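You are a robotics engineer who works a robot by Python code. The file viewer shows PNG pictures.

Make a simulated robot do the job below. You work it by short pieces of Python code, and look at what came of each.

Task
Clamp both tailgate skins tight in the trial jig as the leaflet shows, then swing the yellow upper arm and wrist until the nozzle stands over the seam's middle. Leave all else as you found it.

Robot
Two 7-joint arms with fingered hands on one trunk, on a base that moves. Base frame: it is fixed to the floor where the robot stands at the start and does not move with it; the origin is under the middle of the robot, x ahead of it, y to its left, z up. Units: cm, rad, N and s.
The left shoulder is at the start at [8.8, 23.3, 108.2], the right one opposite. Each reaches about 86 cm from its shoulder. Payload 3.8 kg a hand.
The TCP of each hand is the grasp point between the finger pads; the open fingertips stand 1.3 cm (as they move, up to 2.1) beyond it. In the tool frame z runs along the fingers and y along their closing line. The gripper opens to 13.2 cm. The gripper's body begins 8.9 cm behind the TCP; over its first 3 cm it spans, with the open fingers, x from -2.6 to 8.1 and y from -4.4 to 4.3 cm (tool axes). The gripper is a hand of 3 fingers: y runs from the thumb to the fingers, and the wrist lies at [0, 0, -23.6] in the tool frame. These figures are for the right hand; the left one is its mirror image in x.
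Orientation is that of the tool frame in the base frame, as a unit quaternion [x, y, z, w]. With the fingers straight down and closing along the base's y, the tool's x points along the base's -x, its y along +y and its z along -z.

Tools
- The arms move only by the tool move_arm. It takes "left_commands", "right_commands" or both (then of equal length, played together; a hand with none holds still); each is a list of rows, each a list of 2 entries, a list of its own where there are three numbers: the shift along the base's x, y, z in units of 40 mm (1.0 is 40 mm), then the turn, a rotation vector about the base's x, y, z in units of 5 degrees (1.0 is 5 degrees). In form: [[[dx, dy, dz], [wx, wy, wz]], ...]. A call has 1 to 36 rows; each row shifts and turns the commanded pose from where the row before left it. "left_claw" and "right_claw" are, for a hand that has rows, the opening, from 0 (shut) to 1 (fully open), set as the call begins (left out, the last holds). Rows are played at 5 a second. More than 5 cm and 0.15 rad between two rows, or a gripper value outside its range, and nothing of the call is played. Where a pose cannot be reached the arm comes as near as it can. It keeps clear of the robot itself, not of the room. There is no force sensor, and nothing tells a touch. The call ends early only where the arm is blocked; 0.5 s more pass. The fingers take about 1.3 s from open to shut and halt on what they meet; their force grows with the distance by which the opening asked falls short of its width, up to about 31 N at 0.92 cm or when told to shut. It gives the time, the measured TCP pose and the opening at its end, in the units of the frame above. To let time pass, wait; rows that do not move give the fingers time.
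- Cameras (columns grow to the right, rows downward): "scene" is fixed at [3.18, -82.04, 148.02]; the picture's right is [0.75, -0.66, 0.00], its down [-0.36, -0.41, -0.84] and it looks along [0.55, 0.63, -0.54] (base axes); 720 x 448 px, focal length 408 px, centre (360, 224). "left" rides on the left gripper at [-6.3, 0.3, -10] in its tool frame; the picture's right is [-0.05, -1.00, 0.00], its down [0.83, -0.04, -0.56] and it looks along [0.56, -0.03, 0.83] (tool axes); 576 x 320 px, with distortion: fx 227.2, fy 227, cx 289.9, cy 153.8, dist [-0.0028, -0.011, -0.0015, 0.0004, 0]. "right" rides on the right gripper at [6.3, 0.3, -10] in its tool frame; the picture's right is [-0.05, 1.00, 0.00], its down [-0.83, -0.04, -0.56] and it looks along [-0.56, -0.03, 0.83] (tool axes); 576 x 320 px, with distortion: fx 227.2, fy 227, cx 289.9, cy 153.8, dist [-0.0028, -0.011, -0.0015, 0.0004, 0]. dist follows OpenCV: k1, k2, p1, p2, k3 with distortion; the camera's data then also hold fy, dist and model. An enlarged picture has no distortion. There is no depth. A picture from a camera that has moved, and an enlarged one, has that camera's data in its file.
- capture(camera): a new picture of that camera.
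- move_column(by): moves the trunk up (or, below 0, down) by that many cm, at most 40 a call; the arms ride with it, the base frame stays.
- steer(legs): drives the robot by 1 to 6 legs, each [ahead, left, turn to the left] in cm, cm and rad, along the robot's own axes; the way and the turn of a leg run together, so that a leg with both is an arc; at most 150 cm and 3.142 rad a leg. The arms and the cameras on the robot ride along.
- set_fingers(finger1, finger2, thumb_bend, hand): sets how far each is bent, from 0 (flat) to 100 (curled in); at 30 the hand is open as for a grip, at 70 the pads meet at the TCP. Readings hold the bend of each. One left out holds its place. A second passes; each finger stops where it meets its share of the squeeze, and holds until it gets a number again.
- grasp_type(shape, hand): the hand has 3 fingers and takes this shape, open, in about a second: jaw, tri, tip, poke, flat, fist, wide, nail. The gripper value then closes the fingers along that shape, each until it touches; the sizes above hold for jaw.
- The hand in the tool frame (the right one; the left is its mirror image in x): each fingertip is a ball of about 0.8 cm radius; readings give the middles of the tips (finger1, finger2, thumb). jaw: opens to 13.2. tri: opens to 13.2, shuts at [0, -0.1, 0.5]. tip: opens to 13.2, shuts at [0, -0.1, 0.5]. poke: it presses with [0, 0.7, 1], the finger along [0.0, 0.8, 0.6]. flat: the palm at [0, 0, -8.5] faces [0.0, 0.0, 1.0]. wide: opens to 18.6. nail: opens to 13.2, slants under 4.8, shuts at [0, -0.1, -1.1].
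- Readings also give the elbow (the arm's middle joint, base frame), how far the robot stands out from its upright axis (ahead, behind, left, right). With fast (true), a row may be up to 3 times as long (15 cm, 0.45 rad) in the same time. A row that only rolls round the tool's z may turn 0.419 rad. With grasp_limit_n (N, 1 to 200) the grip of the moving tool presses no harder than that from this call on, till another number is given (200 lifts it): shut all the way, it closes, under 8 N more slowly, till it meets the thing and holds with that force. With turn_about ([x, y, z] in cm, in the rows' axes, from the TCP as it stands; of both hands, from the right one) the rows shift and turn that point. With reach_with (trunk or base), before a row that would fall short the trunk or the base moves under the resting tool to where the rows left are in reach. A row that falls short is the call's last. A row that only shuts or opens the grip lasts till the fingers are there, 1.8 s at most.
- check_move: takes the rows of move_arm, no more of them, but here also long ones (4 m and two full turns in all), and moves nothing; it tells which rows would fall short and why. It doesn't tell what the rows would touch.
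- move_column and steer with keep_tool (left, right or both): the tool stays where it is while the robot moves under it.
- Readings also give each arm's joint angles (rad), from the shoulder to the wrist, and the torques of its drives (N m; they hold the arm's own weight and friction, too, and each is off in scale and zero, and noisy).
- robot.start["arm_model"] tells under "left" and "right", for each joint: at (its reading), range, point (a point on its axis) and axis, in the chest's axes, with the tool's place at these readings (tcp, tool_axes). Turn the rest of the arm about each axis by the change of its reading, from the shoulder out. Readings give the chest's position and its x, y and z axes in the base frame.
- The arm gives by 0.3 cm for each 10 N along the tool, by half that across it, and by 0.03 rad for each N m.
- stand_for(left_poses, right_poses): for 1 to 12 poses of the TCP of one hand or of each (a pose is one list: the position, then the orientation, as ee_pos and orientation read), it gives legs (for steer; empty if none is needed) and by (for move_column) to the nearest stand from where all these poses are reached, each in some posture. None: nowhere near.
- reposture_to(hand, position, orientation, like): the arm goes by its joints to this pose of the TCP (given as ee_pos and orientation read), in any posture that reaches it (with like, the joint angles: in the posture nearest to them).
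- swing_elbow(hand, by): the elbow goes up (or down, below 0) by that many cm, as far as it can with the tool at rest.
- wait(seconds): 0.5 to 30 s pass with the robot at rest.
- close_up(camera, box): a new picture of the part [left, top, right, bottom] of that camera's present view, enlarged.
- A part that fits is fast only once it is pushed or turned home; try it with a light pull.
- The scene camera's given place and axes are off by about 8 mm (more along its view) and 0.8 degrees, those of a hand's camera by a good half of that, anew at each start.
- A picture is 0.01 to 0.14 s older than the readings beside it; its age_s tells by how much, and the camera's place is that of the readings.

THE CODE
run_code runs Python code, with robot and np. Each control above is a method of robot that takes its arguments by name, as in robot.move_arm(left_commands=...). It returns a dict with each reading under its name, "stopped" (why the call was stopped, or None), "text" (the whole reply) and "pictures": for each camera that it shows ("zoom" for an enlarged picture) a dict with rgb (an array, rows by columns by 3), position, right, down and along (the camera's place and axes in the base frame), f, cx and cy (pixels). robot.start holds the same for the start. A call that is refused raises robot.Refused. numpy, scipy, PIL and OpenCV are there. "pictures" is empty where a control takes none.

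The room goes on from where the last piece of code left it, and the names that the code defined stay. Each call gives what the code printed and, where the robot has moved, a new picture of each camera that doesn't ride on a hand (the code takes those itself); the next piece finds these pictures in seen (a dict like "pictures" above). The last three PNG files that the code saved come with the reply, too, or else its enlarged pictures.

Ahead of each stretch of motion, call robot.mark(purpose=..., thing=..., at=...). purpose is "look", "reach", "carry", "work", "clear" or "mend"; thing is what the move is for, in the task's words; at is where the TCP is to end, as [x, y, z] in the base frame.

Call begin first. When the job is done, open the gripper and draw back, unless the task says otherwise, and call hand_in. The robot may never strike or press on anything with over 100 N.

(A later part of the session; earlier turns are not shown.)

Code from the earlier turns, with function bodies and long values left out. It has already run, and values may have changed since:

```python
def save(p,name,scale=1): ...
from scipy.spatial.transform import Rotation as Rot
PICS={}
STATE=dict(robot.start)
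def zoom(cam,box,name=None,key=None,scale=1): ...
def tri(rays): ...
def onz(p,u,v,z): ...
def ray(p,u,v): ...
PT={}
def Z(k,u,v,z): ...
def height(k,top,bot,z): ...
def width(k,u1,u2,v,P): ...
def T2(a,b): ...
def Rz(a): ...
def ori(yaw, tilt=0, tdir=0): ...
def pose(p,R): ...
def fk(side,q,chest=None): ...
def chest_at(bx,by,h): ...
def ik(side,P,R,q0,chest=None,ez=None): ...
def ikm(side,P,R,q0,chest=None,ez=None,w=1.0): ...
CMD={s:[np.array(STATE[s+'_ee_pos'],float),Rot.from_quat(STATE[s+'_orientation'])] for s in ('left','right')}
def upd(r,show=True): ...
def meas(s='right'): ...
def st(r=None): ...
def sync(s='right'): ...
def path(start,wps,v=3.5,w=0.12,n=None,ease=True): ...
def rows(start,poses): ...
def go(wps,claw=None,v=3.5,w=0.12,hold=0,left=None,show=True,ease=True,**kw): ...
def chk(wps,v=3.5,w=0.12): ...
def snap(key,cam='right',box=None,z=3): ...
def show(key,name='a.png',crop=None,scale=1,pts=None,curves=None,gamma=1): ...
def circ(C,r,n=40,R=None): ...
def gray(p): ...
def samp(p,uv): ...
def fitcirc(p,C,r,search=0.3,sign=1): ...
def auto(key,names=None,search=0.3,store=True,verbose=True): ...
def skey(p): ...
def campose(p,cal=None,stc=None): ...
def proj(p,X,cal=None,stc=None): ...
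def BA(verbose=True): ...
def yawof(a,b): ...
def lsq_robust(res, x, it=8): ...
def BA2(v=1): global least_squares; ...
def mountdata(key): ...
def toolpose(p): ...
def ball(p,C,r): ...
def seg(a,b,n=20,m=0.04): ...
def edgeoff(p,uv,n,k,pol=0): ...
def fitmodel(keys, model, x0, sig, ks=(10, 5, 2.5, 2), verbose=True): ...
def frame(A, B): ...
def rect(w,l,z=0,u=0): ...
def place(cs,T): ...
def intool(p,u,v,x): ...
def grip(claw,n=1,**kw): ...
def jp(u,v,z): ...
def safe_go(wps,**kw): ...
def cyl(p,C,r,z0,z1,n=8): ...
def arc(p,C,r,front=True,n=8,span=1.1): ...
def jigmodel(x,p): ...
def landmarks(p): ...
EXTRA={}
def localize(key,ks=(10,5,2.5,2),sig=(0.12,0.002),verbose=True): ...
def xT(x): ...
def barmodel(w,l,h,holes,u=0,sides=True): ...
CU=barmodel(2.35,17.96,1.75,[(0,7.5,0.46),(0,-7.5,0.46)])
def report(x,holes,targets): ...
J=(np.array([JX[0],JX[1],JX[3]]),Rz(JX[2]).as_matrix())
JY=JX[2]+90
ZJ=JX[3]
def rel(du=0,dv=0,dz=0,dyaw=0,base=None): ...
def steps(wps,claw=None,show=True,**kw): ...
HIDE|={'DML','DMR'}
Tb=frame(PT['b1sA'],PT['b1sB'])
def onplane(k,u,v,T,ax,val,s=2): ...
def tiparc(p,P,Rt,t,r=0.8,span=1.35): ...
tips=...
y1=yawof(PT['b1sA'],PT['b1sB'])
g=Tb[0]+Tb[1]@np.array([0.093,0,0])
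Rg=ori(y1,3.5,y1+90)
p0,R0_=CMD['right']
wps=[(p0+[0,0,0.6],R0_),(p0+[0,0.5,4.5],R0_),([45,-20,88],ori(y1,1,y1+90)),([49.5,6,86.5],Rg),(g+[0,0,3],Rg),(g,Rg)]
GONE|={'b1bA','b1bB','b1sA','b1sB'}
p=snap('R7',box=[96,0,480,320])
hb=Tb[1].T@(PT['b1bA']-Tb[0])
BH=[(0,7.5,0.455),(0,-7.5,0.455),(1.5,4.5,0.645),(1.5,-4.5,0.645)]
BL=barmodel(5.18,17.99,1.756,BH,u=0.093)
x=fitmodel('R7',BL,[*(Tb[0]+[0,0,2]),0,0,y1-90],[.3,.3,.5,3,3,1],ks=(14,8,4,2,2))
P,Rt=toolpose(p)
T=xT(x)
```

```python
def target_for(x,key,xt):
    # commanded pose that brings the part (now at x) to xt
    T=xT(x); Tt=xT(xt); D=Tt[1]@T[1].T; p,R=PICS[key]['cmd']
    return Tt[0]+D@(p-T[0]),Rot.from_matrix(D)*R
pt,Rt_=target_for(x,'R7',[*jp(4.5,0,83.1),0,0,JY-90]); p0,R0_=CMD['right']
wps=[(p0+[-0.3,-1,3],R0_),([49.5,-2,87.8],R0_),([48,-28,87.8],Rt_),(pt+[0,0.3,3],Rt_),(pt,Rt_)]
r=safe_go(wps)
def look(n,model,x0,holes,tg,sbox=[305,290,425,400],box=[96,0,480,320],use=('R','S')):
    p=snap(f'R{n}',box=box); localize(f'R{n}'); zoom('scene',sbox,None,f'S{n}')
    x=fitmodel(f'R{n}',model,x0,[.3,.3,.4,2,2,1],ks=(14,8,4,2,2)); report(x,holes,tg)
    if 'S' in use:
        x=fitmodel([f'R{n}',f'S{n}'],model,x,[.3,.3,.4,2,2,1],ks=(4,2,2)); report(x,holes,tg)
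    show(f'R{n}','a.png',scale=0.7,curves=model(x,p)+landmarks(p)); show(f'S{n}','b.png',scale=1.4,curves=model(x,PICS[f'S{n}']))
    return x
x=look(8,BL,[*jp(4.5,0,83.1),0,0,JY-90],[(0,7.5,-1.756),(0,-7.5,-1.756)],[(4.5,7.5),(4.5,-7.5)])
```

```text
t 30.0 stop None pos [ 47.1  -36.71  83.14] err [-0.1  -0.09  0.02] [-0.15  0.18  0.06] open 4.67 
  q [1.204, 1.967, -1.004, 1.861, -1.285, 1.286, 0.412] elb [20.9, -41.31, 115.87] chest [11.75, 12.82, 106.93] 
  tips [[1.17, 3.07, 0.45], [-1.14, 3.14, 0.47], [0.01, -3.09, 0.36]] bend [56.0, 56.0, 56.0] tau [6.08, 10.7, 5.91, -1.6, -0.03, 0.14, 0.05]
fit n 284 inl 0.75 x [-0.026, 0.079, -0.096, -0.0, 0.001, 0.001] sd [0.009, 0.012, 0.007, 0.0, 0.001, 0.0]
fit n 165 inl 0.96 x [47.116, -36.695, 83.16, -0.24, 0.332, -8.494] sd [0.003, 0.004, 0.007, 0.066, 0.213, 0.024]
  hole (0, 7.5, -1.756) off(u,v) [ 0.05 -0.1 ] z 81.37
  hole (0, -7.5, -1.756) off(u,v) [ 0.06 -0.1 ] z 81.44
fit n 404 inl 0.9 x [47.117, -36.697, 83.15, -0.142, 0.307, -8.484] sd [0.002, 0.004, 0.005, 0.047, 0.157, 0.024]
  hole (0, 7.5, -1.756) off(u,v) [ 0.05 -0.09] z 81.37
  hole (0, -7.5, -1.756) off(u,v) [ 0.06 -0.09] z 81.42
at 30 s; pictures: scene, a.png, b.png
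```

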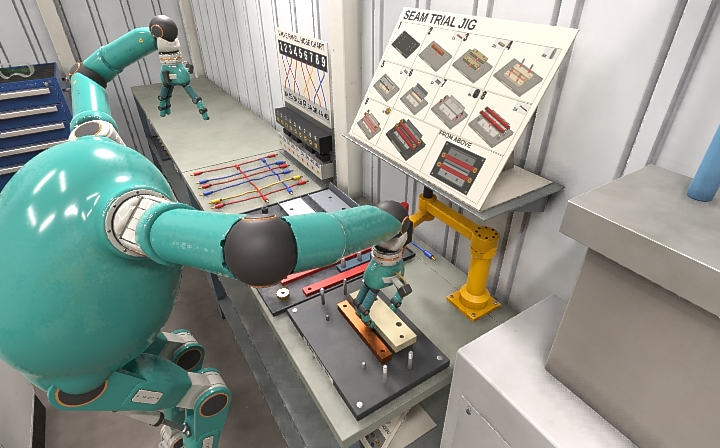

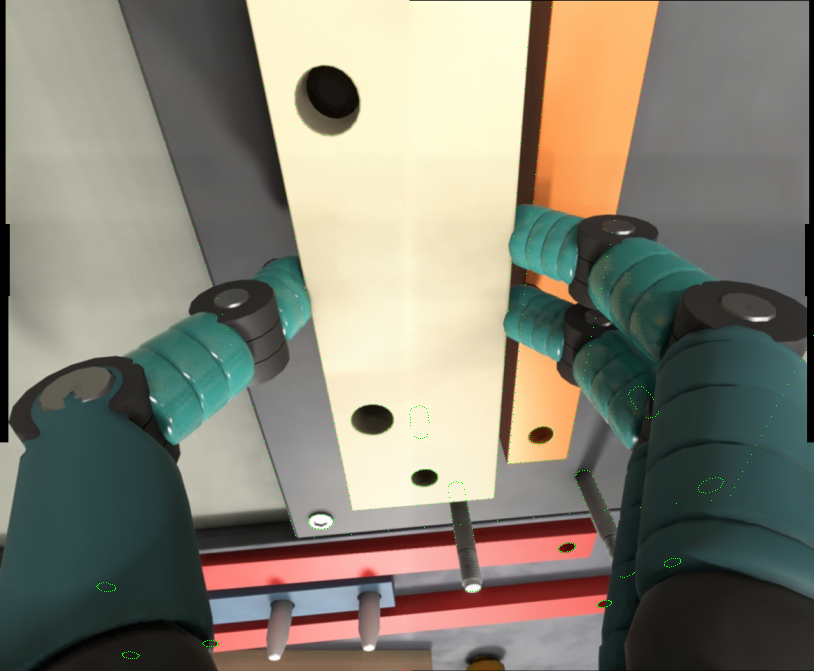

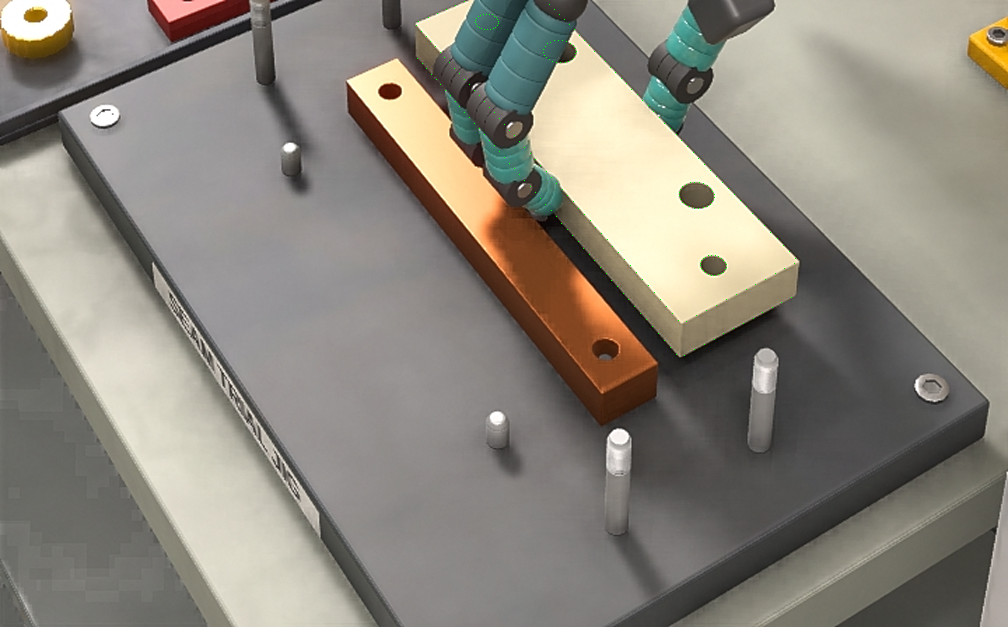

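```python
steps([rel(-0.055,0.095,-0.1),rel(-0.055,0.095,-0.4),rel(-0.055,0.095,-0.66)])
grip(5.9/13.2,n=2)
x=look(9,BL,[*jp(4.5,0,81.63),0,0,JY-90],[(0,7.5,-1.756),(0,-7.5,-1.756)],[(4.5,7.5),(4.5,-7.5)])
```

```text
t 30.8 stop None pos [ 47.15 -36.52  82.77] err [-0.01  0.    0.31] [-0.15  0.18  0.06] open 4.66 
  q [1.199, 1.96, -1.005, 1.862, -1.292, 1.279, 0.419] elb [21.2, -42.08, 116.1] chest [11.73, 12.85, 106.93] 
  tips [[1.17, 3.07, 0.45], [-1.14, 3.14, 0.47], [0.01, -3.09, 0.36]] bend [57.0, 57.0, 56.0] tau [4.49, 9.16, 4.81, -1.35, 0.0, 0.16, -0.01]
t 32.5 stop None pos [ 47.58 -36.61  82.86] err [ 0.42 -0.09  0.4 ] [-0.12 -0.39 -0.01] open 5.79 
  q [1.199, 1.955, -1.002, 1.855, -1.293, 1.281, 0.419] elb [21.12, -41.66, 115.68] chest [11.79, 12.84, 106.93] 
  tips [[1.13, 3.54, 0.43], [-1.16, 3.65, 0.51], [-0.03, -3.92, 0.37]] bend [53.0, 53.0, 52.0] tau [2.6, 9.35, 2.13, 0.27, 0.81, 1.56, -0.05]
fit n 291 inl 0.78 x [0.089, 0.028, -0.142, -0.001, 0.001, 0.0] sd [0.009, 0.013, 0.008, 0.0, 0.001, 0.0]
fit n 166 inl 0.96 x [47.145, -36.541, 81.583, 0.022, -0.118, -8.47] sd [0.003, 0.005, 0.009, 0.079, 0.232, 0.026]
  hole (0, 7.5, -1.756) off(u,v) [0.07 0.07] z 79.83
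  hole (0, -7.5, -1.756) off(u,v) [0.08 0.07] z 79.82
fit n 422 inl 0.89 x [47.145, -36.545, 81.571, 0.1, -0.264, -8.462] sd [0.003, 0.004, 0.006, 0.051, 0.172, 0.025]
  hole (0, 7.5, -1.756) off(u,v) [0.07 0.07] z 79.83
  hole (0, -7.5, -1.756) off(u,v) [0.09 0.07] z 79.8
at 33 s; pictures: scene, a.png, b.png
```

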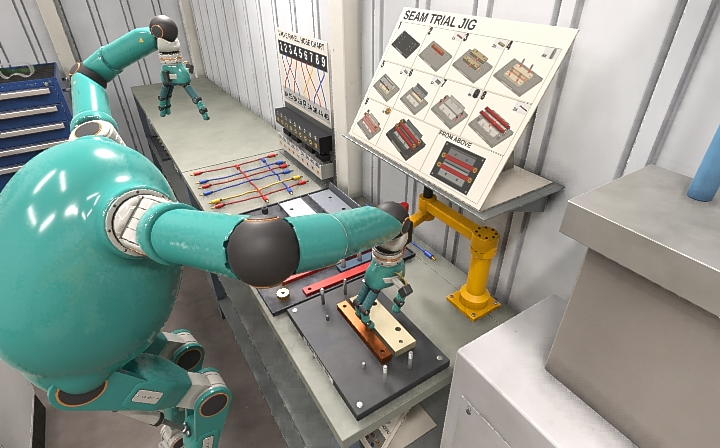

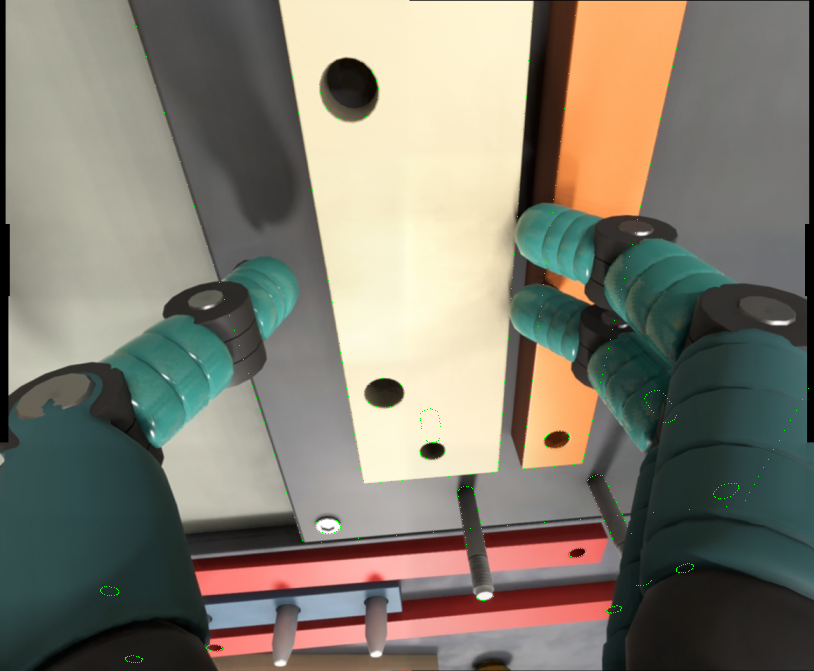

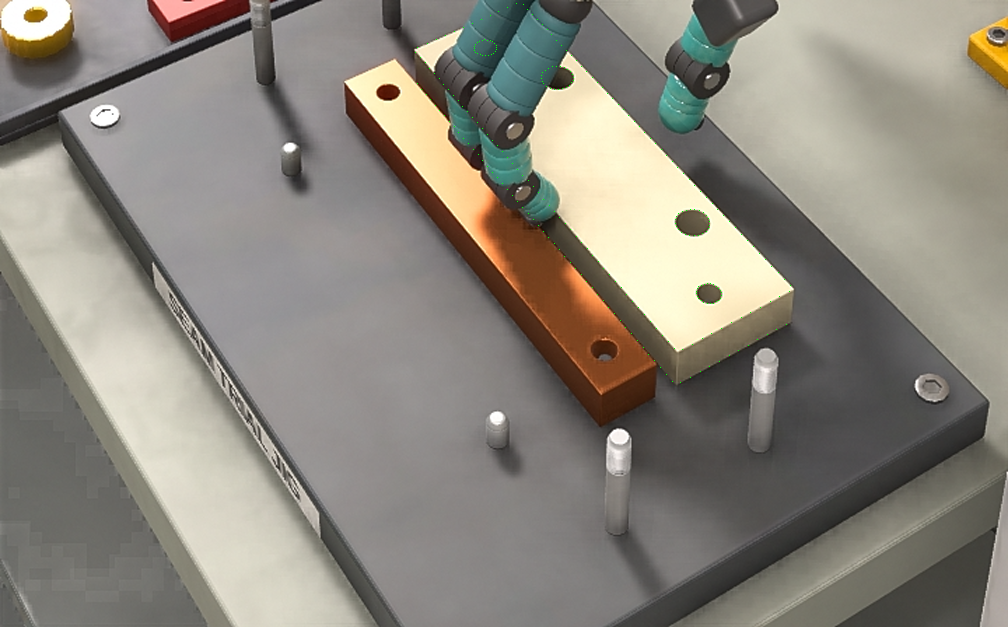

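```python
XB1=x.copy(); HIDE|={'DFL','DFR'}
EXTRA['b1']=lambda p:BL(XB1,p)[:8]
SH0=np.array([54.4,-52.8]); SHu=J[1][:2,0]; SHv=J[1][:2,1]
def shelfdist(X):
    X=np.atleast_2d(X); u=(X[:,:2]-SH0)@SHu; v=(X[:,:2]-SH0)@SHv
    du=np.maximum(-u,0); dv=np.maximum(np.maximum(-v,v-46.2),0); dz=np.maximum(111.2-X[:,2],0)
    return np.sqrt(du**2+dv**2+dz**2)
def clear(P,R,elb):
    w=np.array(P)-23.6*R.as_matrix()[:,2]; t=np.linspace(0,1,15)[:,None]
    fa=(shelfdist(w+t*(np.array(elb)-w))-(3.1+1.4*t[:,0])).min(); h=(shelfdist(w+t*(np.array(P)-w)*0.5)-3.8).min()
    return round(min(fa,h),1)
Tb2=frame(PT['b2sN'],PT['b2sF']); y2=yawof(PT['b2sN'],PT['b2sF']); print(Tb2[0],y2,Tb2[1].T@(PT['b2bN']-Tb2[0]))
g=Tb2[0]+Tb2[1]@np.array([-0.093,0,0]); g[2]=80.16; Rg=ori(y2,2.0,y2-90)
p0,R0_=CMD['right']
wps=[(p0+[0,0,1.2],R0_),(p0+[0,1,5],R0_),([47.5,-20,87.5],ori(105)),([53,-4,85],ori(145)),([59.5,-3.6,82.6],Rg),(g+[0,0,1.3],Rg),(g,Rg)]
print([clear(p,R,[46,-32,106]) for p,R in path(CMD['right'],wps)])
robot.mark(purpose='reach',thing='second support block',at=g.tolist())
r=safe_go(wps,claw=6.1/13.2); print(clear(*meas(),STATE['right_elbow']))
p=snap('R10'); localize('R10'); print(toolpose(p)[0]-g); show('R10','a.png',scale=0.8,curves=landmarks(p))
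```

```text
[61.47 -4.52 80.13] 158.1859098785002 [-1.5  4.5 -0. ]
[np.float64(5.1), np.float64(4.3), np.float64(4.7), np.float64(5.5), np.float64(6.3), np.float64(7.2), np.float64(7.9), np.float64(8.0), np.float64(8.0), np.float64(7.7), np.float64(7.2), np.float64(6.3), np.float64(5.4), np.float64(3.4), np.float64(2.3), np.float64(2.7), np.float64(3.9)]
t 36.3 stop None pos [61.49 -4.65 80.34] err [ 0.05 -0.04  0.18] [-0.01  0.04 -0.22] open 6.19 
  q [1.63, 1.038, -1.04, 1.702, -1.686, 1.588, -0.18] elb [42.85, -28.73, 102.74] chest [11.77, 12.81, 106.72] 
  tips [[1.21, 3.89, 0.52], [-1.15, 3.92, 0.51], [0.07, -3.97, 0.42]] bend [51.0, 51.0, 51.0] tau [13.86, 5.76, 6.14, 0.79, -0.1, -0.11, 0.05]
3.7
fit n 183 inl 0.78 x [0.105, 0.054, 0.109, -0.002, 0.0, 0.0] sd [0.006, 0.007, 0.011, 0.0, 0.001, 0.0]
[0.11 0.11 0.2 ]
at 36 s; pictures: scene, a.png
```

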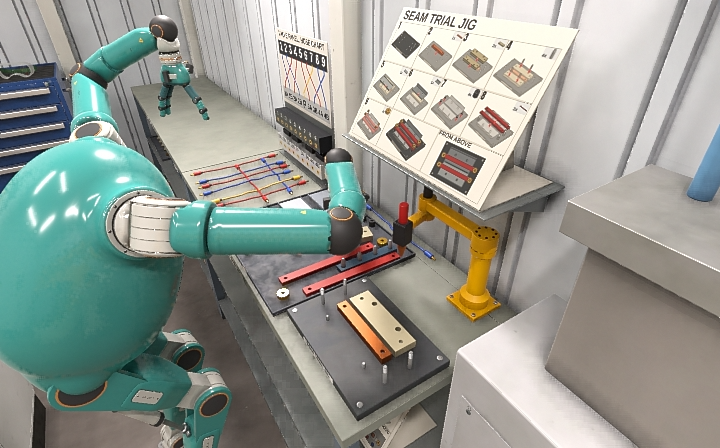

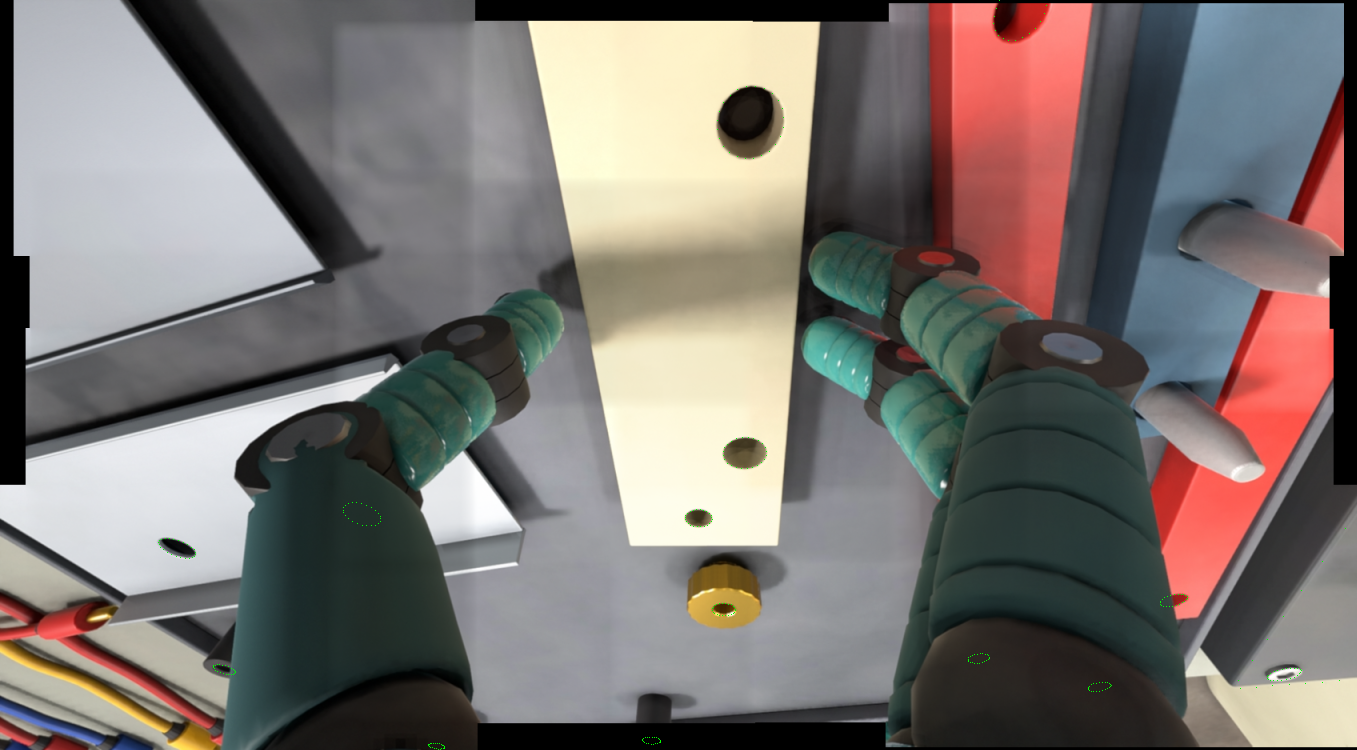

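```python
def rebase(key,rot=False):
    P,Rt=toolpose(PICS[key]); CMD['right'][0]=P.copy()
    if rot: CMD['right'][1]=Rot.from_matrix(Rt)
    PICS[key]['cmd']=list(CMD['right'])
rebase('R10'); steps([(g,Rg)])
grip(0,n=6)
robot.mark(purpose='carry',thing='second support block',at=jp(-4.6,0,82.8).tolist())
steps([rel(dz=d) for d in(0.15,0.5,1.2,1.8)])
GONE|={'b2bN','b2bF','b2sN','b2sF'}
p=snap('R11',box=[96,0,480,320]); localize('R11')
x=fitmodel('R11',BL,[*(Tb2[0]+[0,0,1.8]),0,0,y2+90],[.3,.3,.5,3,3,1],ks=(14,8,4,2,2))
P,Rt=toolpose(p); T=xT(x); print(P-CMD['right'][0])
print('tips in block frame',[T[1].T@(P+Rt@np.array(t)-T[0]) for t in STATE['right_fingertips']])
show('R11','a.png',scale=0.6,curves=BL(x,p))
```

```text
t 36.8 stop None pos [61.42 -4.76 80.12] err [-0.02 -0.15 -0.04] [-0.03 -0.07 -0.22] open 6.19 
  q [1.625, 1.04, -1.04, 1.707, -1.689, 1.583, -0.178] elb [43.11, -29.32, 102.59] chest [11.76, 12.81, 106.72] 
  tips [[1.21, 3.89, 0.52], [-1.15, 3.92, 0.51], [0.07, -3.97, 0.42]] bend [51.0, 51.0, 51.0] tau [13.61, 5.16, 5.63, 0.7, -0.02, -0.01, 0.06]
t 38.9 stop None pos [61.49 -4.65 79.9 ] err [ 0.05 -0.04 -0.26] [-0.03 -0.07 -0.33] open 4.72 
  q [1.625, 1.04, -1.042, 1.707, -1.691, 1.583, -0.176] elb [43.11, -29.32, 102.59] chest [11.77, 12.81, 106.72] 
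  tips [[1.18, 3.16, 0.45], [-1.19, 3.19, 0.52], [-0.02, -3.09, 0.32]] bend [56.0, 56.0, 56.0] tau [14.29, 5.72, 6.38, 0.64, -0.01, -0.05, -0.01]
t 40.1 stop None pos [61.38 -4.88 81.73] err [-0.06 -0.27 -0.23] [-0.03 -0.07 -0.33] open 4.72 
  q [1.649, 1.052, -1.026, 1.716, -1.665, 1.613, -0.173] elb [42.89, -29.41, 103.4] chest [11.77, 12.8, 106.72] 
  tips [[1.18, 3.16, 0.45], [-1.19, 3.19, 0.52], [-0.02, -3.09, 0.32]] bend [56.0, 56.0, 56.0] tau [14.91, 5.0, 6.68, 0.33, 0.04, 0.03, -0.04]
fit n 58 inl 0.55 x [-0.037, -0.016, -0.064, 0.001, 0.0, 0.0] sd [0.015, 0.023, 0.032, 0.001, 0.001, 0.001]
fit n 169 inl 0.95 x [61.426, -4.634, 81.919, 0.427, -0.074, 248.197] sd [0.005, 0.003, 0.007, 0.199, 0.084, 0.023]
[-0.05 -0.09 -0.17]
tips in block frame [array([ 3.22,  1.16, -0.68]), array([ 3.24, -1.21, -0.75]), array([-3.03, -0.01, -0.35])]
at 40 s; pictures: scene, a.png
```

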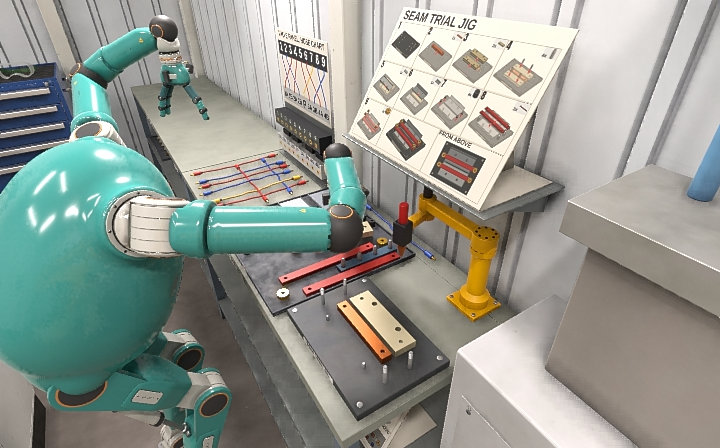

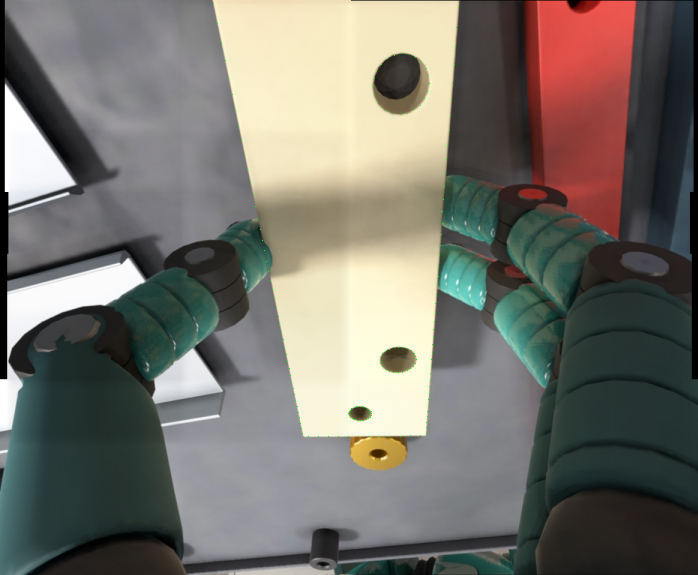

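```python
def xt_at(u,v,zb,h,yaw,roll=0):
    rv=J[1][:,1]*roll; x=[0,0,0,rv[0],rv[1],yaw]; R=xT(x)[1]; x[:3]=jp(u,v,zb)+R@np.array([0,0,h]); return x
xt=xt_at(-4.5,0,81.4,1.756,JY+90,-5)
PICS['R11']['cmd']=[toolpose(PICS['R11'])[0],CMD['right'][1]]; CMD['right'][0]=CMD['right'][0]+np.array([-0.05,-0.1,-0.2])
pt,Rt_=target_for(x,'R11',xt); p0,R0_=CMD['right']
wps=[(p0+[-2.5,1,1.0],R0_),([53,-3,85.5],Rz(-12)*R0_),([45,-14,88],Rz(-50)*R0_),([39,-30,87.8],Rt_),(pt+[0,0.3,3],Rt_),(pt,Rt_)]
print([float(clear(p,R,[44,-30,104])) for p,R in path(CMD['right'],wps)])
r=safe_go(wps,hold=2)
HB=[(0,-7.5,-1.756),(0,7.5,-1.756)]
x=look(12,BL,xt,HB,[(-4.5,7.5),(-4.5,-7.5)])
P,Rt=toolpose(PICS['R12']); print(P-CMD['right'][0],[P+Rt@np.array(t) for t in STATE['right_fingertips']])
```

```text
[2.2, 2.5, 4.3, 6.3, 7.7, 8.9, 9.9, 10.7, 10.9, 11.0, 11.0, 11.0, 11.0, 11.0, 11.0, 11.0, 11.0, 11.0]
t 44.2 stop None pos [ 37.99 -35.17  82.96] err [ 0.04  0.06 -0.05] [-0.16 -0.    0.1 ] open 4.69 
  q [1.3, 2.374, -1.335, 2.309, -1.367, 0.843, 0.443] elb [10.61, -38.03, 123.14] chest [11.66, 12.79, 106.97] 
  tips [[1.18, 3.16, 0.45], [-1.19, 3.19, 0.52], [-0.02, -3.09, 0.32]] bend [56.0, 56.0, 56.0] tau [1.68, 8.18, 4.77, -1.51, -0.15, -0.02, 0.03]
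fit n 402 inl 0.63 x [0.021, 0.023, 0.059, 0.001, 0.006, 0.002] sd [0.009, 0.011, 0.009, 0.0, 0.0, 0.0]
fit n 168 inl 0.97 x [38.055, -35.176, 83.03, -0.771, -4.654, 171.839] sd [0.003, 0.005, 0.007, 0.057, 0.211, 0.024]
  hole (0, -7.5, -1.756) off(u,v) [-0.03  0.07] z 81.27
  hole (0, 7.5, -1.756) off(u,v) [0.07 0.07] z 81.29
fit n 329 inl 0.85 x [38.053, -35.17, 82.987, -0.494, -5.001, 171.806] sd [0.003, 0.004, 0.007, 0.055, 0.191, 0.025]
  hole (0, -7.5, -1.756) off(u,v) [-0.02  0.08] z 81.27
  hole (0, 7.5, -1.756) off(u,v) [0.08 0.08] z 81.21
[ 0.04  0.07 -0.12] [array([ 34.76, -35.88,  82.1 ]), array([ 35.09, -33.53,  82.01]), array([ 41.07, -35.59,  82.91])]
at 44 s; pictures: scene, a.png, b.png
```

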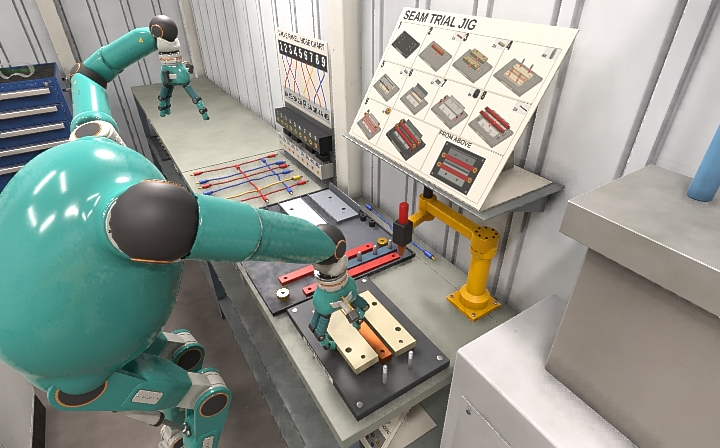

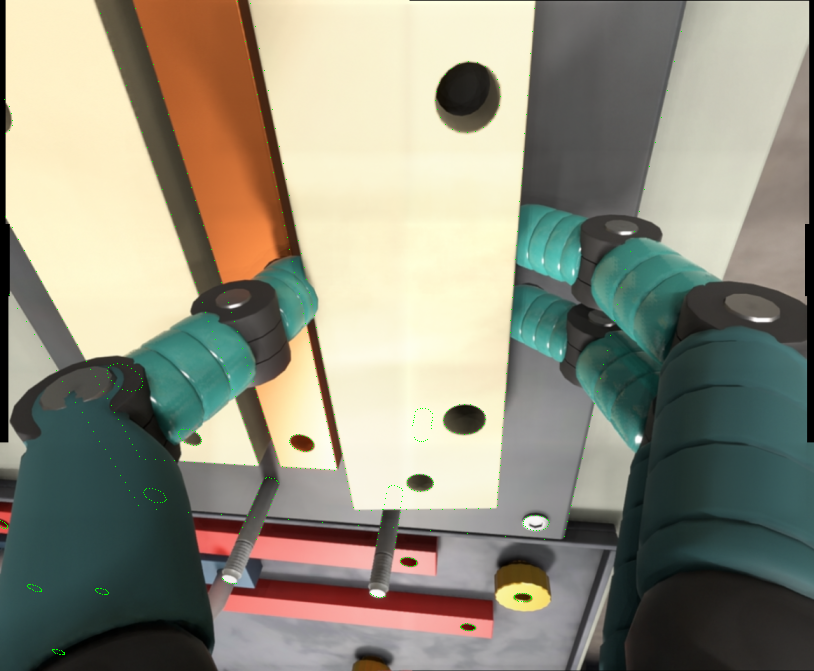

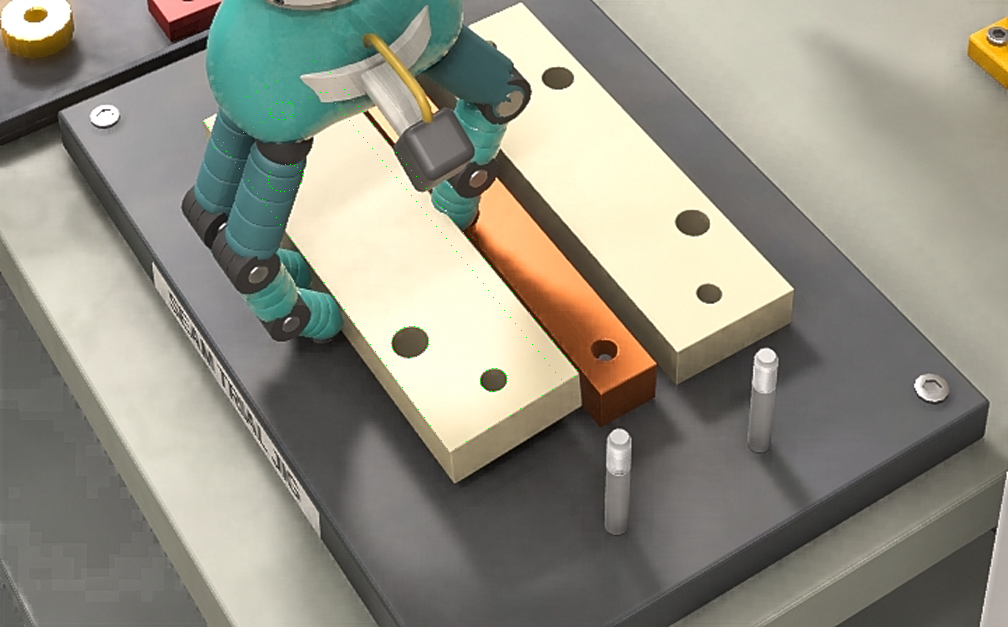

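```python
steps([rel(-0.03,-0.075,-0.1,-0.33),rel(-0.03,-0.075,-0.38,-0.33),rel(-0.03,-0.075,-0.38,-0.33)])
grip(5.7/13.2,n=1)
x=look(13,BL,[*jp(-4.5,0,81.6),0,0,JY+90],HB,[(-4.5,7.5),(-4.5,-7.5)],use='R')
```

```text
t 44.9 stop None pos [ 37.85 -35.31  82.75] err [-0.06 -0.02  0.12] [-0.3  -0.16 -0.15] open 4.72 
  q [1.293, 2.372, -1.34, 2.309, -1.377, 0.833, 0.456] elb [10.7, -38.42, 123.11] chest [11.64, 12.8, 106.97] 
  tips [[1.18, 3.16, 0.45], [-1.19, 3.19, 0.52], [-0.02, -3.09, 0.32]] bend [56.0, 56.0, 56.0] tau [1.08, 7.51, 3.88, -1.1, -0.03, -0.18, 0.02]
t 46.0 stop None pos [ 37.86 -35.32  82.61] err [-0.05 -0.03 -0.02] [-0.3  -0.16 -0.15] open 5.59 
  q [1.293, 2.372, -1.342, 2.309, -1.377, 0.831, 0.456] elb [10.7, -38.42, 123.11] chest [11.65, 12.8, 106.97] 
  tips [[1.14, 3.62, 0.58], [-1.13, 3.62, 0.49], [0.03, -3.62, 0.32]] bend [53.0, 53.0, 53.0] tau [0.88, 6.78, 3.97, -1.84, -0.04, 0.0, 0.0]
fit n 413 inl 0.63 x [0.224, 0.108, 0.047, -0.0, 0.003, 0.002] sd [0.009, 0.01, 0.008, 0.0, 0.0, 0.0]
fit n 169 inl 0.97 x [38.187, -35.27, 81.647, -0.06, 0.351, 171.468] sd [0.003, 0.005, 0.009, 0.062, 0.216, 0.027]
  hole (0, -7.5, -1.756) off(u,v) [ 0.01 -0.01] z 79.88
  hole (0, 7.5, -1.756) off(u,v) [ 0.01 -0.01] z 79.91
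at 46 s; pictures: scene, a.png, b.png
```

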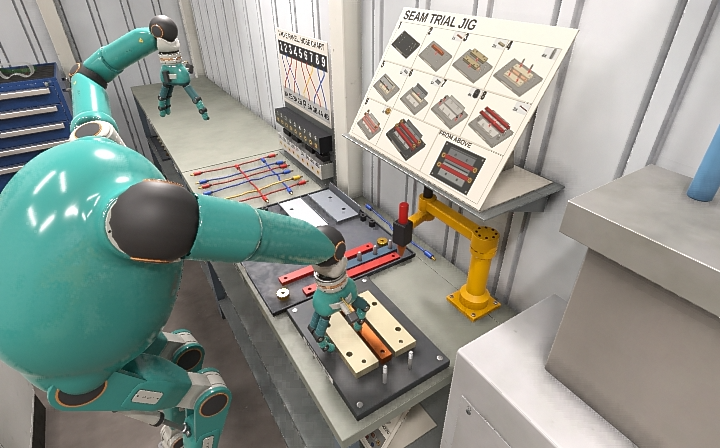

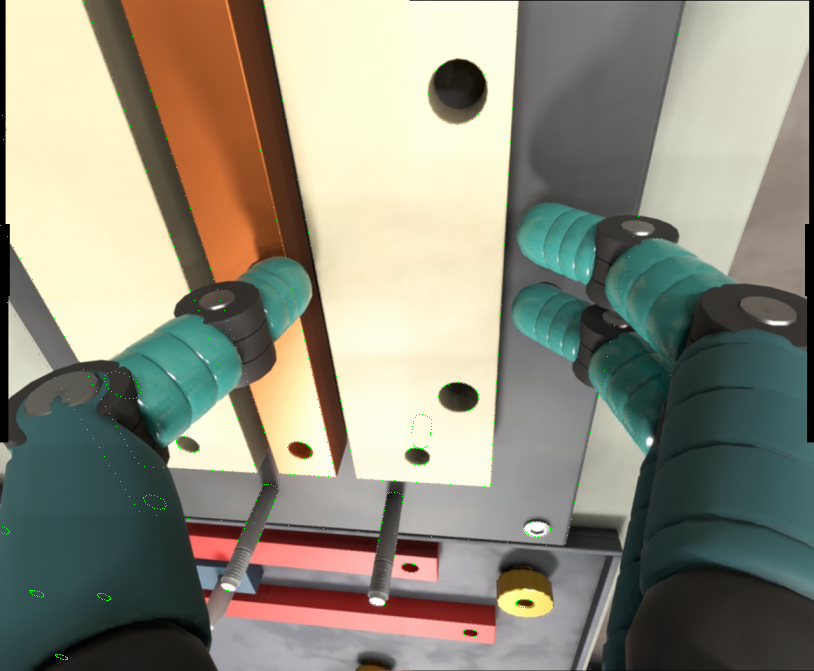

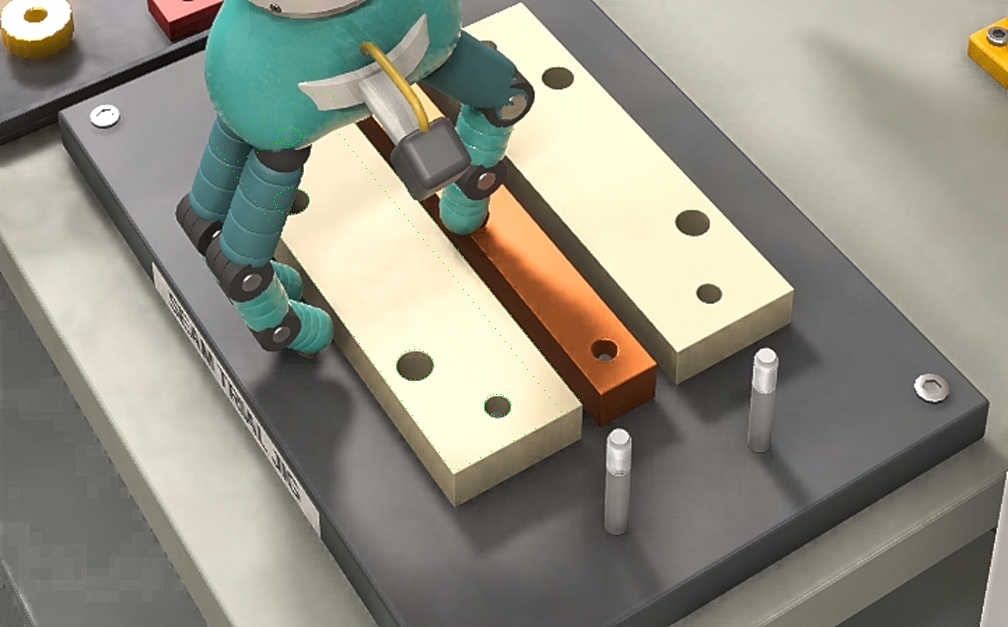

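```python
XB2=x.copy(); HIDE|={'DNL','DNR'}; EXTRA['b2']=lambda p:BL(XB2,p)[:8]
sc=T2(('S_shelf',887,708),('R0_shelf',169,413)); print(sc)
SF=(np.array([sc[0][0],sc[0][1],0]),J[1]); zs=sc[0][2]
print('shelf corners',[onplane('S_shelf',*c,SF,2,zs) for c in[(70,214),(1354,514)]],'underside',onplane('S_shelf',889,717,SF,0,0))
w=onplane('S_shelf',1354,514,SF,2,zs)[0]; b=onplane('S_shelf',1232,660,SF,0,w); print('bracket',b,onplane('S_shelf',1030,660,SF,1,b[1]))
for n in('P1','P2','P3','P4'): print(n,PT[n],SF[1].T@(PT[n]-SF[0]))
def pinmodel(x,p,C=None):
    out=[]
    for i,n in enumerate(('P1','P2','P3','P4')):
        C=np.array([x[5+2*i],x[6+2*i],0]); out+=cyl(p,C,x[0],x[1]+0.1,x[2]-1.15,8)+[arc(p,C+[0,0,x[2]],x[3],False),arc(p,C+[0,0,x[1]],x[4],True)]
    return out
PX=fitmodel(['S_t3','R0_t1','R1','R5','R8','R10'],pinmodel,[0.595,80.05,82.27,0.28,0.68]+[PT[n][i] for n in('P1','P2','P3','P4') for i in(0,1)],[.03,.2,.1,.05,.05]+[.1]*8,ks=(5,3,2))
show('R10','a.png',crop=(1300,180,1696,640),scale=2,curves=pinmodel(PX,PICS['R10']))
zoom('scene',[300,200,420,275],'b.png','S_wr',1.5)
P,A,pts=fk('right',STATE['right_joint angles']); print(pts[5],proj(PICS['S_wr'],pts[5])*1.5,PICS['S_wr']['f']*1.5/((pts[5]-campose(PICS['S_wr'])[0])@campose(PICS['S_wr'])[1])[2])
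```

```text
(array([ 54.27, -52.77, 111.7 ]), [0.06, 0.06])
shelf corners [array([  0.19,  46.15, 111.7 ]), array([ 21.17,   0.13, 111.7 ])] underside [  0.    -0.13 111.53]
bracket [ 21.17   2.83 104.84] [ 10.     2.83 108.56]
P1 [ 53.77 -15.35  82.34] [-6.05 36.92 82.34]
P2 [ 58.75 -16.07  82.34] [-1.02 36.95 82.34]
P3 [ 63.67 -16.82  82.34] [ 3.96 36.94 82.34]
P4 [ 68.62 -17.58  82.34] [ 8.96 36.93 82.34]
fit n 519 inl 0.87 x [0.602, 80.062, 82.343, 0.304, 0.795, 53.788, -15.372, 58.741, -16.118, 63.68, -16.845, 68.63, -17.58] sd [0.003, 0.021, 0.013, 0.018, 0.021, 0.007, 0.006, 0.008, 0.008, 0.018, 0.015, 0.019, 0.015]
[ 35.08 -34.77 106.37] [217.04 398.24] 52.20961951708455
at 46 s; pictures: a.png, b.png
```

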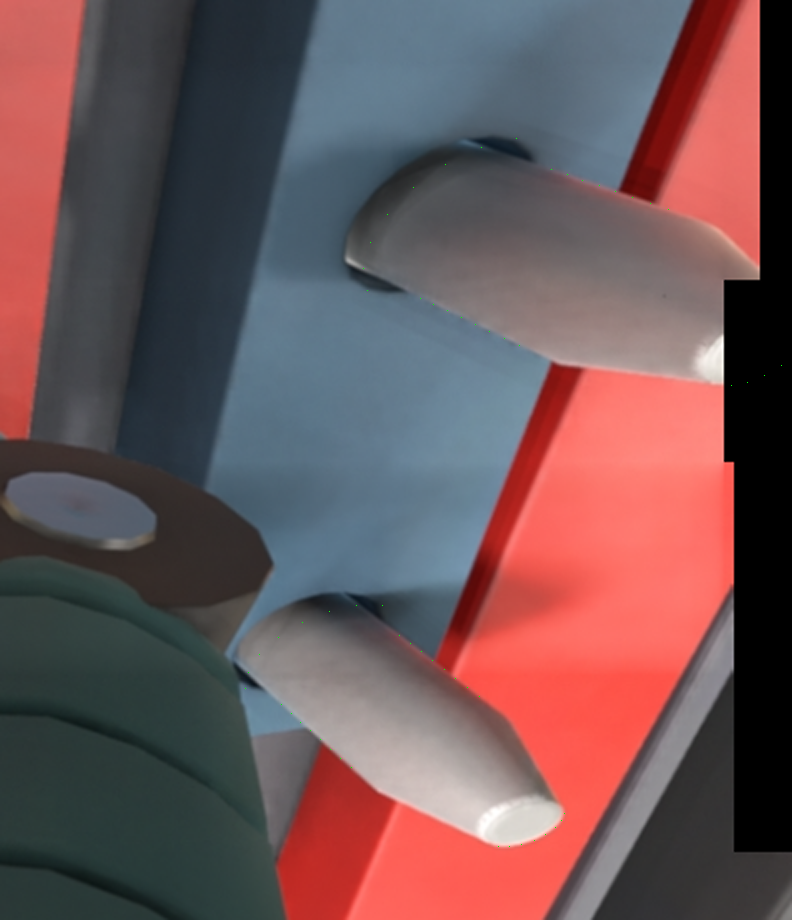

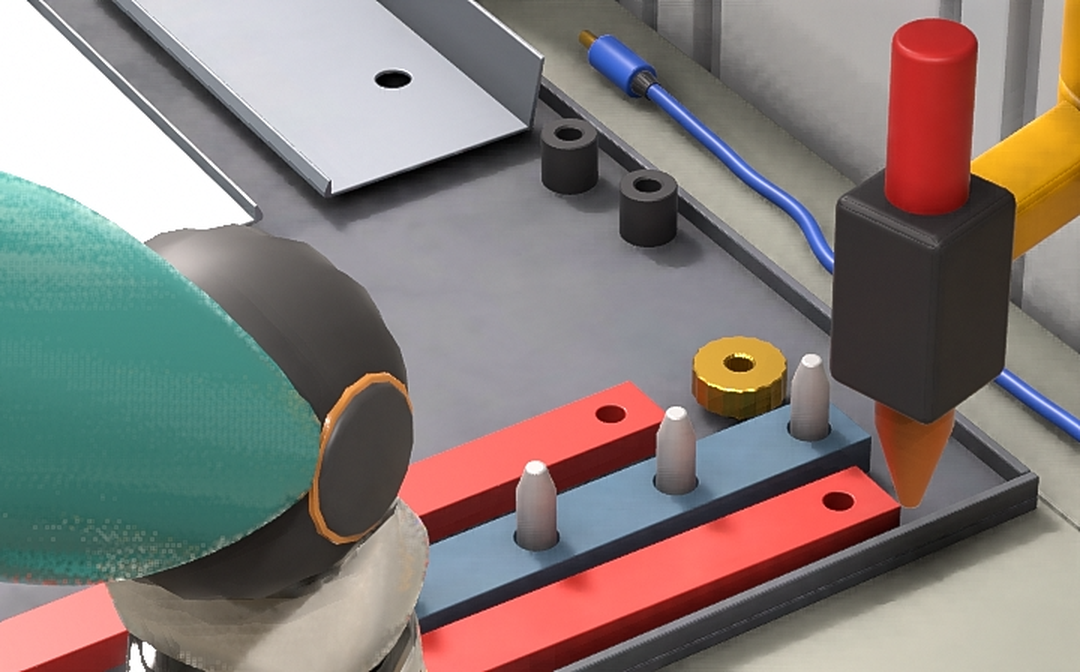

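```python
def zonaxis(k,u,v,C):
    o,d=ray(PICS[k],u,v); t=np.dot(np.array(C[:2])-o[:2],d[:2])/np.dot(d[:2],d[:2]); return (o+t*d)[2]
PIN=[np.array([PX[5+2*i],PX[6+2*i]]) for i in range(4)]
print('shoulder',zonaxis('R10',1300+(380+510)/4,180+(790+715)/4,PIN[1]),zonaxis('R10',1300+(555+712)/4,180+(363+226)/4,PIN[2]))
c=np.mean(PIN,0)
RK=lambda x,p:place(rect(x[4],x[5])+[circ((0,v,0),x[6],24) for v in(-7.5,-2.5,2.5,7.5)],(np.array(x[:3]),Rz(x[3]).as_matrix()))
RX=fitmodel(['S_t3','S_wr','R0_t1','R1','R5','R8','R10'],RK,[c[0],c[1],79.95,JY,2.5,18,0.68],[.1,.1,.3,.5,.3,.5,.05],ks=(8,5,3,2))
show('S_t3','a.png',crop=(300,40,640,230),scale=3,curves=RK(RX,PICS['S_t3']))
def shelfdist(X):
    X=np.atleast_2d(X); q=(X-SF[0])@SF[1]; u,v,z=q.T
    d=np.sqrt(np.maximum(-u,0)**2+np.maximum(np.maximum(-v,v-46.2),0)**2+np.maximum(111.4-z,0)**2)
    db=np.sqrt(np.maximum(np.abs(v-43.3)-0.3,0)**2+np.maximum((111.5-0.333*(u-1)-z)*0.949,0)**2+np.maximum(-u,0)**2)
    return np.minimum(d,db)
def clear(P,R,elb):
    w=np.array(P)-23.6*R.as_matrix()[:,2]; t=np.linspace(0,1,20)[:,None]
    fa=(shelfdist(w+t*(np.array(elb)-w))-(3.5+1.0*t[:,0])).min(); h=(shelfdist(w+t*(np.array(P)-w)*0.5)-3.6).min()
    return round(float(min(fa,h)),1)
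for i in range(4):
    for yw in (81.5,171.5):
        q,e,pts=ik('right',np.array([*PIN[i],83.6]),ori(yw),np.array([1.5,1.2,-1.0,1.7,-1.6,1.6,0.5]),ez=105); print(i,yw,q,pts[3],clear([*PIN[i],83.6],ori(yw),pts[3]))
```

```text
shoulder 83.75535354186373 83.66171242783909
fit n 1058 inl 0.89 x [61.216, -16.473, 79.729, 81.522, 2.787, 17.79, 0.703] sd [0.004, 0.002, 0.002, 0.032, 0.005, 0.014, 0.003]
0 81.5 [ 1.38  1.39 -0.78  2.02 -1.59  1.65  1.1 ] [ 34.08 -37.76 105.02] 3.7
0 171.5 [ 1.38  1.39 -0.78  2.02 -1.59  1.65 -0.47] [ 34.08 -37.76 105.02] 3.7
1 81.5 [ 1.48  1.32 -0.87  1.81 -1.61  1.65  0.98] [ 36.48 -35.97 105.01] 0.7
1 171.5 [ 1.48  1.32 -0.87  1.81 -1.61  1.65 -0.59] [ 36.48 -35.97 105.01] 0.7
2 81.5 [ 1.57  1.23 -0.94  1.58 -1.64  1.65  0.85] [ 39.05 -33.66 105.  ] 0.6
2 171.5 [ 1.57  1.23 -0.94  1.58 -1.64  1.65 -0.72] [ 39.05 -33.66 105.01] 0.6
3 81.5 [ 1.66  1.11 -0.99  1.3  -1.67  1.66  0.7 ] [ 41.77 -30.56 105.  ] 0.6
3 171.5 [ 1.66  1.12 -0.99  1.3  -1.67  1.66 -0.87] [ 41.78 -30.56 105.01] 0.6
at 46 s; pictures: a.png
```

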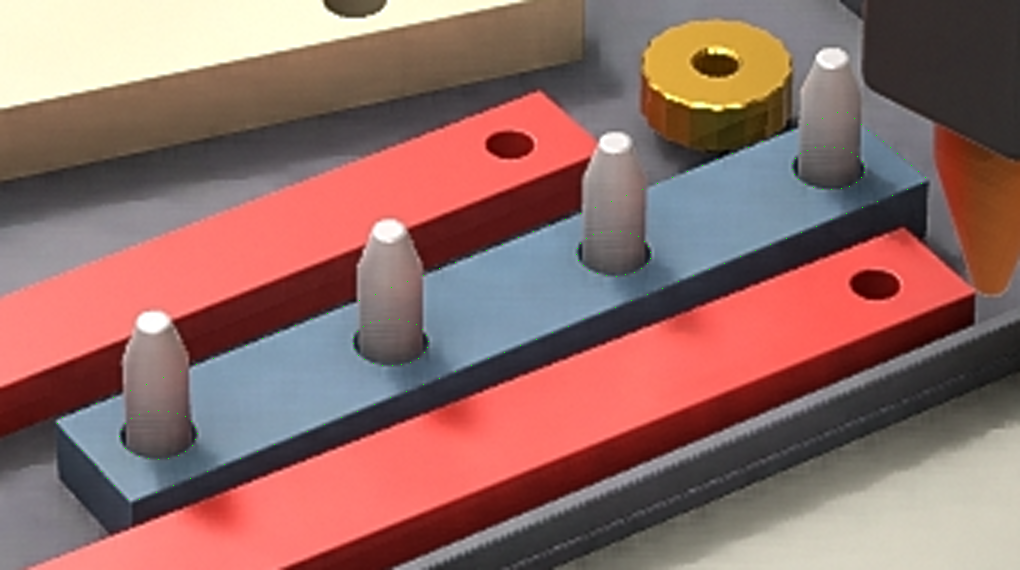

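```python
print('shoulder',zonaxis('R10',1300+(380+510)/4,180+(790+715)/4,PIN[0]))
EXTRA['rack']=lambda p:RK(RX,p)
YP=JY+90
def pin_grasp(i,tilt=0):
    R=ori(YP,tilt,JY-90); return np.array([*PIN[i],80.95])-R.apply([0,0.3,0.47]),R
g,Rg=pin_grasp(0); p0,R0_=CMD['right']
robot.mark(purpose='reach',thing='first locating pin',at=g.tolist())
steps([rel(dz=0.6),rel(dz=2.2,dv=0.3)],show=False) if False else None
wps=[(p0+[0,0.2,2],R0_),(p0+[1.5,3,5.2],ori(92)),([47,-21,87.3],ori(140)),(g+[-0.5,-0.2,3.4],Rg),(g+[0,0,2],Rg),(g,Rg)]
print([clear(p,R,[30,-38,110]) for p,R in path(CMD['right'],wps)])
r=safe_go(wps,claw=1.9/13.2,hold=1); print(clear(*meas(),STATE['right_elbow']))
p=snap('R14',box=[96,0,480,320]); localize('R14'); P,Rt=toolpose(p); print(P-g,Rt.T@(np.array([*PIN[0],80.95])-P)); show('R14','a.png',scale=0.8,curves=landmarks(p)+cyl(p,PIN[0],0.6,79.73,81.4))
```

```text
shoulder 81.44689914355489
[18.3, 17.1, 14.9, 13.7, 13.0, 12.2, 11.4, 10.6, 9.7, 8.7, 7.7, 6.6, 5.5, 4.4, 3.6, 4.3, 5.2]
t 49.7 stop None pos [ 53.67 -15.06  81.36] err [-0.16  0.02 -0.06] [ 0.24  0.1  -0.29] open 1.75 
  q [1.475, 1.429, -0.974, 2.028, -1.583, 1.524, -0.459] elb [34.12, -37.95, 106.16] chest [11.74, 12.76, 106.68] 
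  tips [[1.14, 1.68, 0.66], [-1.18, 1.66, 0.53], [0.03, -1.84, 0.44]] bend [64.0, 65.0, 65.0] tau [9.8, 7.21, 5.87, 0.16, -0.07, -0.07, 0.05]
5.3
fit n 214 inl 0.66 x [-0.007, 0.013, -0.052, 0.0, 0.001, 0.001] sd [0.008, 0.008, 0.012, 0.001, 0.001, 0.0]
[-0.12  0.04 -0.02] [0.13 0.32 0.45]
at 50 s; pictures: scene, a.png
```

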